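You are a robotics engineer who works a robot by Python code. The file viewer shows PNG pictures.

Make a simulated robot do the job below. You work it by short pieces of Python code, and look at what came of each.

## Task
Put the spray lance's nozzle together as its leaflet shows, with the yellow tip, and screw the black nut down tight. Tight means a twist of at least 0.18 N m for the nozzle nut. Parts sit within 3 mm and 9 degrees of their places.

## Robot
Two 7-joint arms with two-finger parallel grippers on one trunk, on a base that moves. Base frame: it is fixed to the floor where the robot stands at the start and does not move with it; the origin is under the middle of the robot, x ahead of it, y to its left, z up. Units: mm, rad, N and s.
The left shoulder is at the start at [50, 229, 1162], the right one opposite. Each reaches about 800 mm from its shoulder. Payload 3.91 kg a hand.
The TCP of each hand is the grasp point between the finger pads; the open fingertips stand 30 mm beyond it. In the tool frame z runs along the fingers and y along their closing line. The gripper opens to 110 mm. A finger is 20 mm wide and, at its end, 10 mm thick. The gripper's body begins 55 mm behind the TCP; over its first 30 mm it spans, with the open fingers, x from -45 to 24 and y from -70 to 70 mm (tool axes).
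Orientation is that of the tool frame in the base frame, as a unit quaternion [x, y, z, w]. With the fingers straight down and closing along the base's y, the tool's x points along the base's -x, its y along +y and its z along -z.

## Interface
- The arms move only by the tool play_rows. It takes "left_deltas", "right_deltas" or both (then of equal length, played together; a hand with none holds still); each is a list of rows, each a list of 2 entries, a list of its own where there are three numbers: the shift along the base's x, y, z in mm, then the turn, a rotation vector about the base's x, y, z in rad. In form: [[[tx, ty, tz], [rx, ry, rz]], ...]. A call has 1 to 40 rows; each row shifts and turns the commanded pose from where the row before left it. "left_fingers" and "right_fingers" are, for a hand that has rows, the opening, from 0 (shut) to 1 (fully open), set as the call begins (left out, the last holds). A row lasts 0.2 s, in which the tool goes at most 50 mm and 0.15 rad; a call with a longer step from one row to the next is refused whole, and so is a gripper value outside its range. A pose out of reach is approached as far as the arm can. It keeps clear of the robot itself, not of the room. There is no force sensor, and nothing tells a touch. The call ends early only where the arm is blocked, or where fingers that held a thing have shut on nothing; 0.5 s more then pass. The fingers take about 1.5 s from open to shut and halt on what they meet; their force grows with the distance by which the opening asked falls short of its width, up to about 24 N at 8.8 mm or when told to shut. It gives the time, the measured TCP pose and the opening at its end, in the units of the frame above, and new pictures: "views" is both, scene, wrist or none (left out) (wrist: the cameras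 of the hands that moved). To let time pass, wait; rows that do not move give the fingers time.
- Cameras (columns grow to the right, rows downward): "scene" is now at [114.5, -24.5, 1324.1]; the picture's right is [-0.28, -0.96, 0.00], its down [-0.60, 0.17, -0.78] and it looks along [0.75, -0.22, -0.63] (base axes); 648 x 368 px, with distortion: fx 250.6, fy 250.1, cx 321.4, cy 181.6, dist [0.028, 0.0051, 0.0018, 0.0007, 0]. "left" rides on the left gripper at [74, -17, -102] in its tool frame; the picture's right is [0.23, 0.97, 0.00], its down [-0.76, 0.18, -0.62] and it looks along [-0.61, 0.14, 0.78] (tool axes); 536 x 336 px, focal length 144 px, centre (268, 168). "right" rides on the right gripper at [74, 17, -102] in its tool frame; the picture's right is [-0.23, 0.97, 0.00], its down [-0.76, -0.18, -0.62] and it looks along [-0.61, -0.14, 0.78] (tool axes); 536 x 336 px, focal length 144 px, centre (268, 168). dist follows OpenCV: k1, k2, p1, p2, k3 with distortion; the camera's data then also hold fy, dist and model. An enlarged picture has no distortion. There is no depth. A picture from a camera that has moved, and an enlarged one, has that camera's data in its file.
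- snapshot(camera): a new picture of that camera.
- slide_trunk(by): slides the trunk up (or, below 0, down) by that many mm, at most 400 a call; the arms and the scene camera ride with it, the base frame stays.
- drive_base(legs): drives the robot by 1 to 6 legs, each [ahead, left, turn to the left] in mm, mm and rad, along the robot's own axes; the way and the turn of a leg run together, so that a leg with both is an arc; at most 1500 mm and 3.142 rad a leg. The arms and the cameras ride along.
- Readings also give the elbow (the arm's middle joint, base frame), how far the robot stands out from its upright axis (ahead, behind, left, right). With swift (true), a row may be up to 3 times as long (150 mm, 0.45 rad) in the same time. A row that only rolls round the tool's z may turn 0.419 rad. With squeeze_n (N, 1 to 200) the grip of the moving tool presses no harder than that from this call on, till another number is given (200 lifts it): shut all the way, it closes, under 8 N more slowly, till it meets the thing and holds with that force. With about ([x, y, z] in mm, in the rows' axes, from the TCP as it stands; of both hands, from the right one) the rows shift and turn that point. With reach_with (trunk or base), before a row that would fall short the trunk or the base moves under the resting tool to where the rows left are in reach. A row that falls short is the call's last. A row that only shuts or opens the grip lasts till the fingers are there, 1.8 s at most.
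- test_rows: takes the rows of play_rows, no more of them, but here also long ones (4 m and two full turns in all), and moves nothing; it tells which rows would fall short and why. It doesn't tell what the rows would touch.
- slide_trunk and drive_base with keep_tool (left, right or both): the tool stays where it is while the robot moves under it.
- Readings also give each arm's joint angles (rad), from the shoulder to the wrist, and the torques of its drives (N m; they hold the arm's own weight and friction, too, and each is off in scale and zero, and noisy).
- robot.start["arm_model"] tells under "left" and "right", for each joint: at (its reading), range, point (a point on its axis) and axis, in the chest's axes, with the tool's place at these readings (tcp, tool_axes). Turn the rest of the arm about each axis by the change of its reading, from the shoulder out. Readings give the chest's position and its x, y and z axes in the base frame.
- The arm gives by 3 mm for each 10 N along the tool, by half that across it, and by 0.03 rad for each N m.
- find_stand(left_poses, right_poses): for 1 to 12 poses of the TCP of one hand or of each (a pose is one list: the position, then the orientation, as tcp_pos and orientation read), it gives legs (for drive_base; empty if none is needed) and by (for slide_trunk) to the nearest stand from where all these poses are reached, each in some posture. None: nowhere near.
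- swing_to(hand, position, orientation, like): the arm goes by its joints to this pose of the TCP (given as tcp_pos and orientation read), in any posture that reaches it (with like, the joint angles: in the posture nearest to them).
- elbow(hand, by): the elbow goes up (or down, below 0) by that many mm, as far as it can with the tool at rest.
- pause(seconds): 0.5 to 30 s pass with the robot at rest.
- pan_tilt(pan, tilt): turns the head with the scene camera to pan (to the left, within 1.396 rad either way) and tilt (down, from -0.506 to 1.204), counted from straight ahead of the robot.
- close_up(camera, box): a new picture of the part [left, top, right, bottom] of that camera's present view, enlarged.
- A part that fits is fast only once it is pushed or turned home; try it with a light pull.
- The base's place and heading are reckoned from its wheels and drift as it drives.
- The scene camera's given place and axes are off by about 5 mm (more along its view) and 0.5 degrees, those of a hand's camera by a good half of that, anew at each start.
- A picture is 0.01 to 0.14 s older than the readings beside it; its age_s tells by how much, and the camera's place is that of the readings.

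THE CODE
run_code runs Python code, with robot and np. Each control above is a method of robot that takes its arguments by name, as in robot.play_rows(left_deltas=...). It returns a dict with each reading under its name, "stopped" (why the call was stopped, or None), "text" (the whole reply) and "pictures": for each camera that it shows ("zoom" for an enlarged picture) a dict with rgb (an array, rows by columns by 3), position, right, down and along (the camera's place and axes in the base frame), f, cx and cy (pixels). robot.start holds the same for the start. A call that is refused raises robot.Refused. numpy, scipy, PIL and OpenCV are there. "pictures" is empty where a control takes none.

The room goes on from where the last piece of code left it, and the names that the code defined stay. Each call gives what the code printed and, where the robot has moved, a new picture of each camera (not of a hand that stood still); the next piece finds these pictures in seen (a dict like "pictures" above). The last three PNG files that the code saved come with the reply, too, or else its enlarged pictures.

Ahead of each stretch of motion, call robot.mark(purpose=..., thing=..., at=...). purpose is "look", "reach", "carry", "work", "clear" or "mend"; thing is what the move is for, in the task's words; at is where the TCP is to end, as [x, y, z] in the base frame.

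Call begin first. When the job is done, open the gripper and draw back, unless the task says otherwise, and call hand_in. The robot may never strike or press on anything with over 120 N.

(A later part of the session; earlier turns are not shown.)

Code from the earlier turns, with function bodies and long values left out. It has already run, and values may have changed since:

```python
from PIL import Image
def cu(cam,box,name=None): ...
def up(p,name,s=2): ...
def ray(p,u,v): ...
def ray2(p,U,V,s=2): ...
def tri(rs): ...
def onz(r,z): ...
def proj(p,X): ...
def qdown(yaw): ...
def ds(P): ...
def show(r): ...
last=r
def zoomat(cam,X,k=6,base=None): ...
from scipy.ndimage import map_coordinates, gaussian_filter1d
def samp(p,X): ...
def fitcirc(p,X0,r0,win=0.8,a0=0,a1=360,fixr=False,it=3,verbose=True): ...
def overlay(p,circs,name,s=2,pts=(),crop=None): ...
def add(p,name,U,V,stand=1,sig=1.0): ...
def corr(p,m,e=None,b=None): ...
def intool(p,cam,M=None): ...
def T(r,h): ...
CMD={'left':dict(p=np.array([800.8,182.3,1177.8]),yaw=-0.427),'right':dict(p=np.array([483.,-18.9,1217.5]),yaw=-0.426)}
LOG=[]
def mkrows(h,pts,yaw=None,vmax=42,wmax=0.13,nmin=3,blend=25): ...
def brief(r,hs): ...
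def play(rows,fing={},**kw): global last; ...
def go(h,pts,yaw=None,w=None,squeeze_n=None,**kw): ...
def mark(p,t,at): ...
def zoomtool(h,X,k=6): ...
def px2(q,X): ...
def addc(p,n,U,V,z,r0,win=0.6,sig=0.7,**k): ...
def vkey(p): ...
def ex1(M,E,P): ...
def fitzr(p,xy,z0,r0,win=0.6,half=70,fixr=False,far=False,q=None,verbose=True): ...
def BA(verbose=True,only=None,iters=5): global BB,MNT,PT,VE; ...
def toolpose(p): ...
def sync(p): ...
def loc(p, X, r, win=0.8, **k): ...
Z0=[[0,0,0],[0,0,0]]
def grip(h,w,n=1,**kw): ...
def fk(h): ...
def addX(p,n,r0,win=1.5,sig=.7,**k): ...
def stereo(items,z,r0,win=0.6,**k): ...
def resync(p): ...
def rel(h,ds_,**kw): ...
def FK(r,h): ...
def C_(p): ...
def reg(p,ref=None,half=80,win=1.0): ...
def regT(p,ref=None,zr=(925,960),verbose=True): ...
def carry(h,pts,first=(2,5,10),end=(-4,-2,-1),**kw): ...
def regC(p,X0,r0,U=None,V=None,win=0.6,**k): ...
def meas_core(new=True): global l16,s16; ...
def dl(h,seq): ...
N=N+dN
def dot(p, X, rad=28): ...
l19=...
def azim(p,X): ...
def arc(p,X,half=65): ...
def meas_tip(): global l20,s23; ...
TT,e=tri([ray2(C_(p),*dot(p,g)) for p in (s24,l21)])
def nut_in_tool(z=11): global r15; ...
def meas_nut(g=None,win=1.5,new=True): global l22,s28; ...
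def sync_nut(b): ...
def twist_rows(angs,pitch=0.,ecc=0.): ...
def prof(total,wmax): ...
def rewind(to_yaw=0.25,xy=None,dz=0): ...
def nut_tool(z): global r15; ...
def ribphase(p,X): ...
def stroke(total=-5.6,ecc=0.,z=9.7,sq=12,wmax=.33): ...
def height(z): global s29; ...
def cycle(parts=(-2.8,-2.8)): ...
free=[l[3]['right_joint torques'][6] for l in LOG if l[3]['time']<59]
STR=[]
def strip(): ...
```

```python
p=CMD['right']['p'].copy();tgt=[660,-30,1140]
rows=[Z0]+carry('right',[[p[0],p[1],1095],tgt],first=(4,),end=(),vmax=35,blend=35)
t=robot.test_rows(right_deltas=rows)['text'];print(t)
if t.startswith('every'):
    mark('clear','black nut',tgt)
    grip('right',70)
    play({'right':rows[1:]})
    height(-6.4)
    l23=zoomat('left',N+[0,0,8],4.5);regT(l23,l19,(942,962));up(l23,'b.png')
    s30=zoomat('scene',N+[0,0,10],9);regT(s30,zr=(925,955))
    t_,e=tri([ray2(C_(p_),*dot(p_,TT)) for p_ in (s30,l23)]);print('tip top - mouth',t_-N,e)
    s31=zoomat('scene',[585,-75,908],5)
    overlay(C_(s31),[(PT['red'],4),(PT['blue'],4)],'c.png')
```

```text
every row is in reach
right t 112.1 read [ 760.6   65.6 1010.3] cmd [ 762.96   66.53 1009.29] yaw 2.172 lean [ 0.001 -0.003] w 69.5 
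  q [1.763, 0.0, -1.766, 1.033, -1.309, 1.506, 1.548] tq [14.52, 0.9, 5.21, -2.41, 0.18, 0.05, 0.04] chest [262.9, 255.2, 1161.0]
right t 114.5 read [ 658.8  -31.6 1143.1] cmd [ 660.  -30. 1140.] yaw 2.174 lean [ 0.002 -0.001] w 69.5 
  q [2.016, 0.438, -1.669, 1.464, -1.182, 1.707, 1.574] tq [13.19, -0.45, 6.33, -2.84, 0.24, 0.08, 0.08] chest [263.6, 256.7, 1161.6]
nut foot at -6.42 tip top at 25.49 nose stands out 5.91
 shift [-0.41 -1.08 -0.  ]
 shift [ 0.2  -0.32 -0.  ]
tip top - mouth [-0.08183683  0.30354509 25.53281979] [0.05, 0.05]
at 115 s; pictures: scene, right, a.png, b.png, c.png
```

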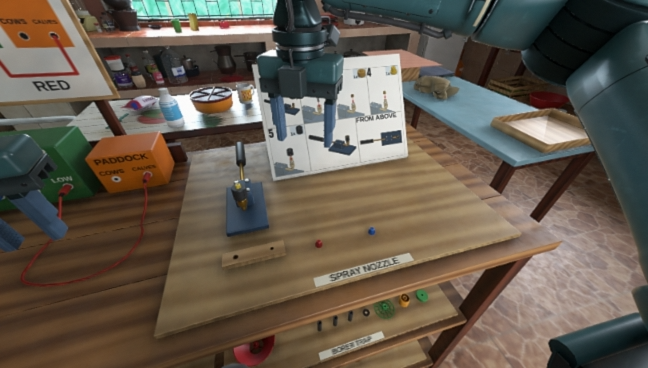

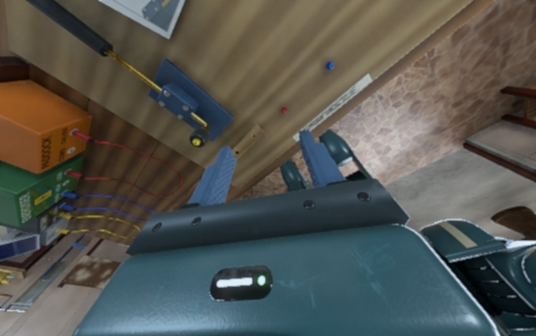

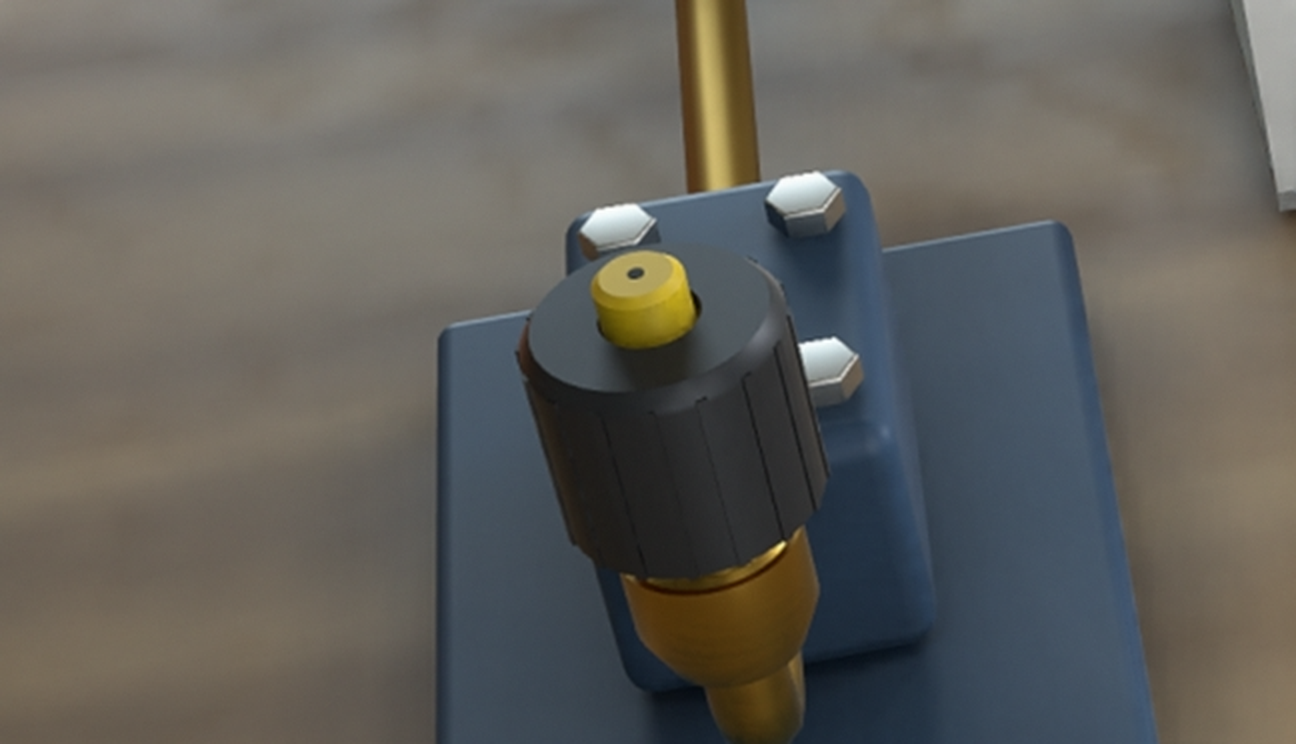

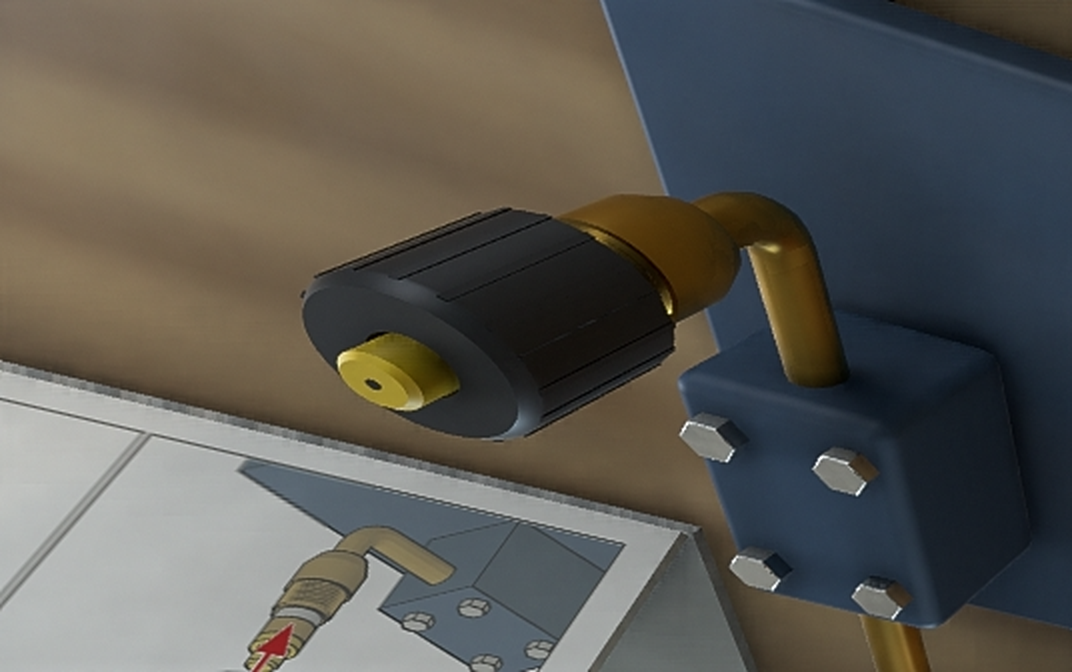

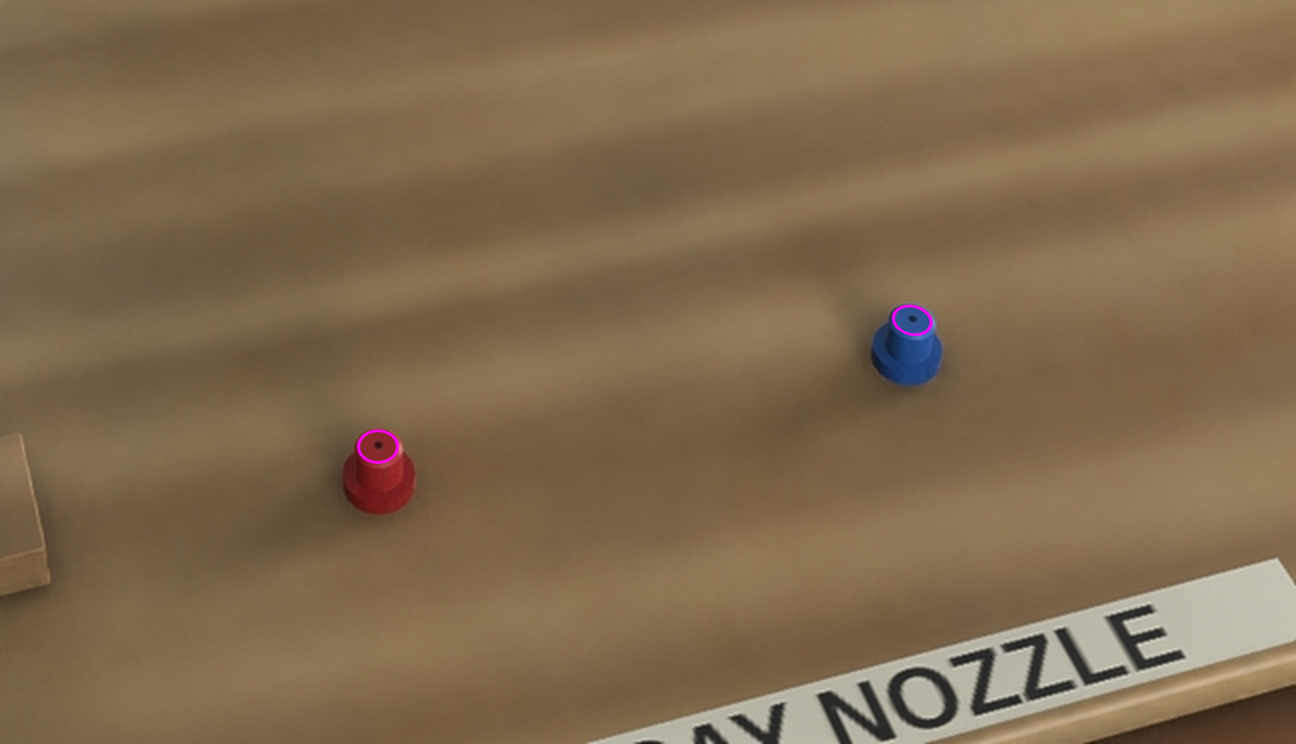

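Request:
hand_in()

```text
Handed in.
```

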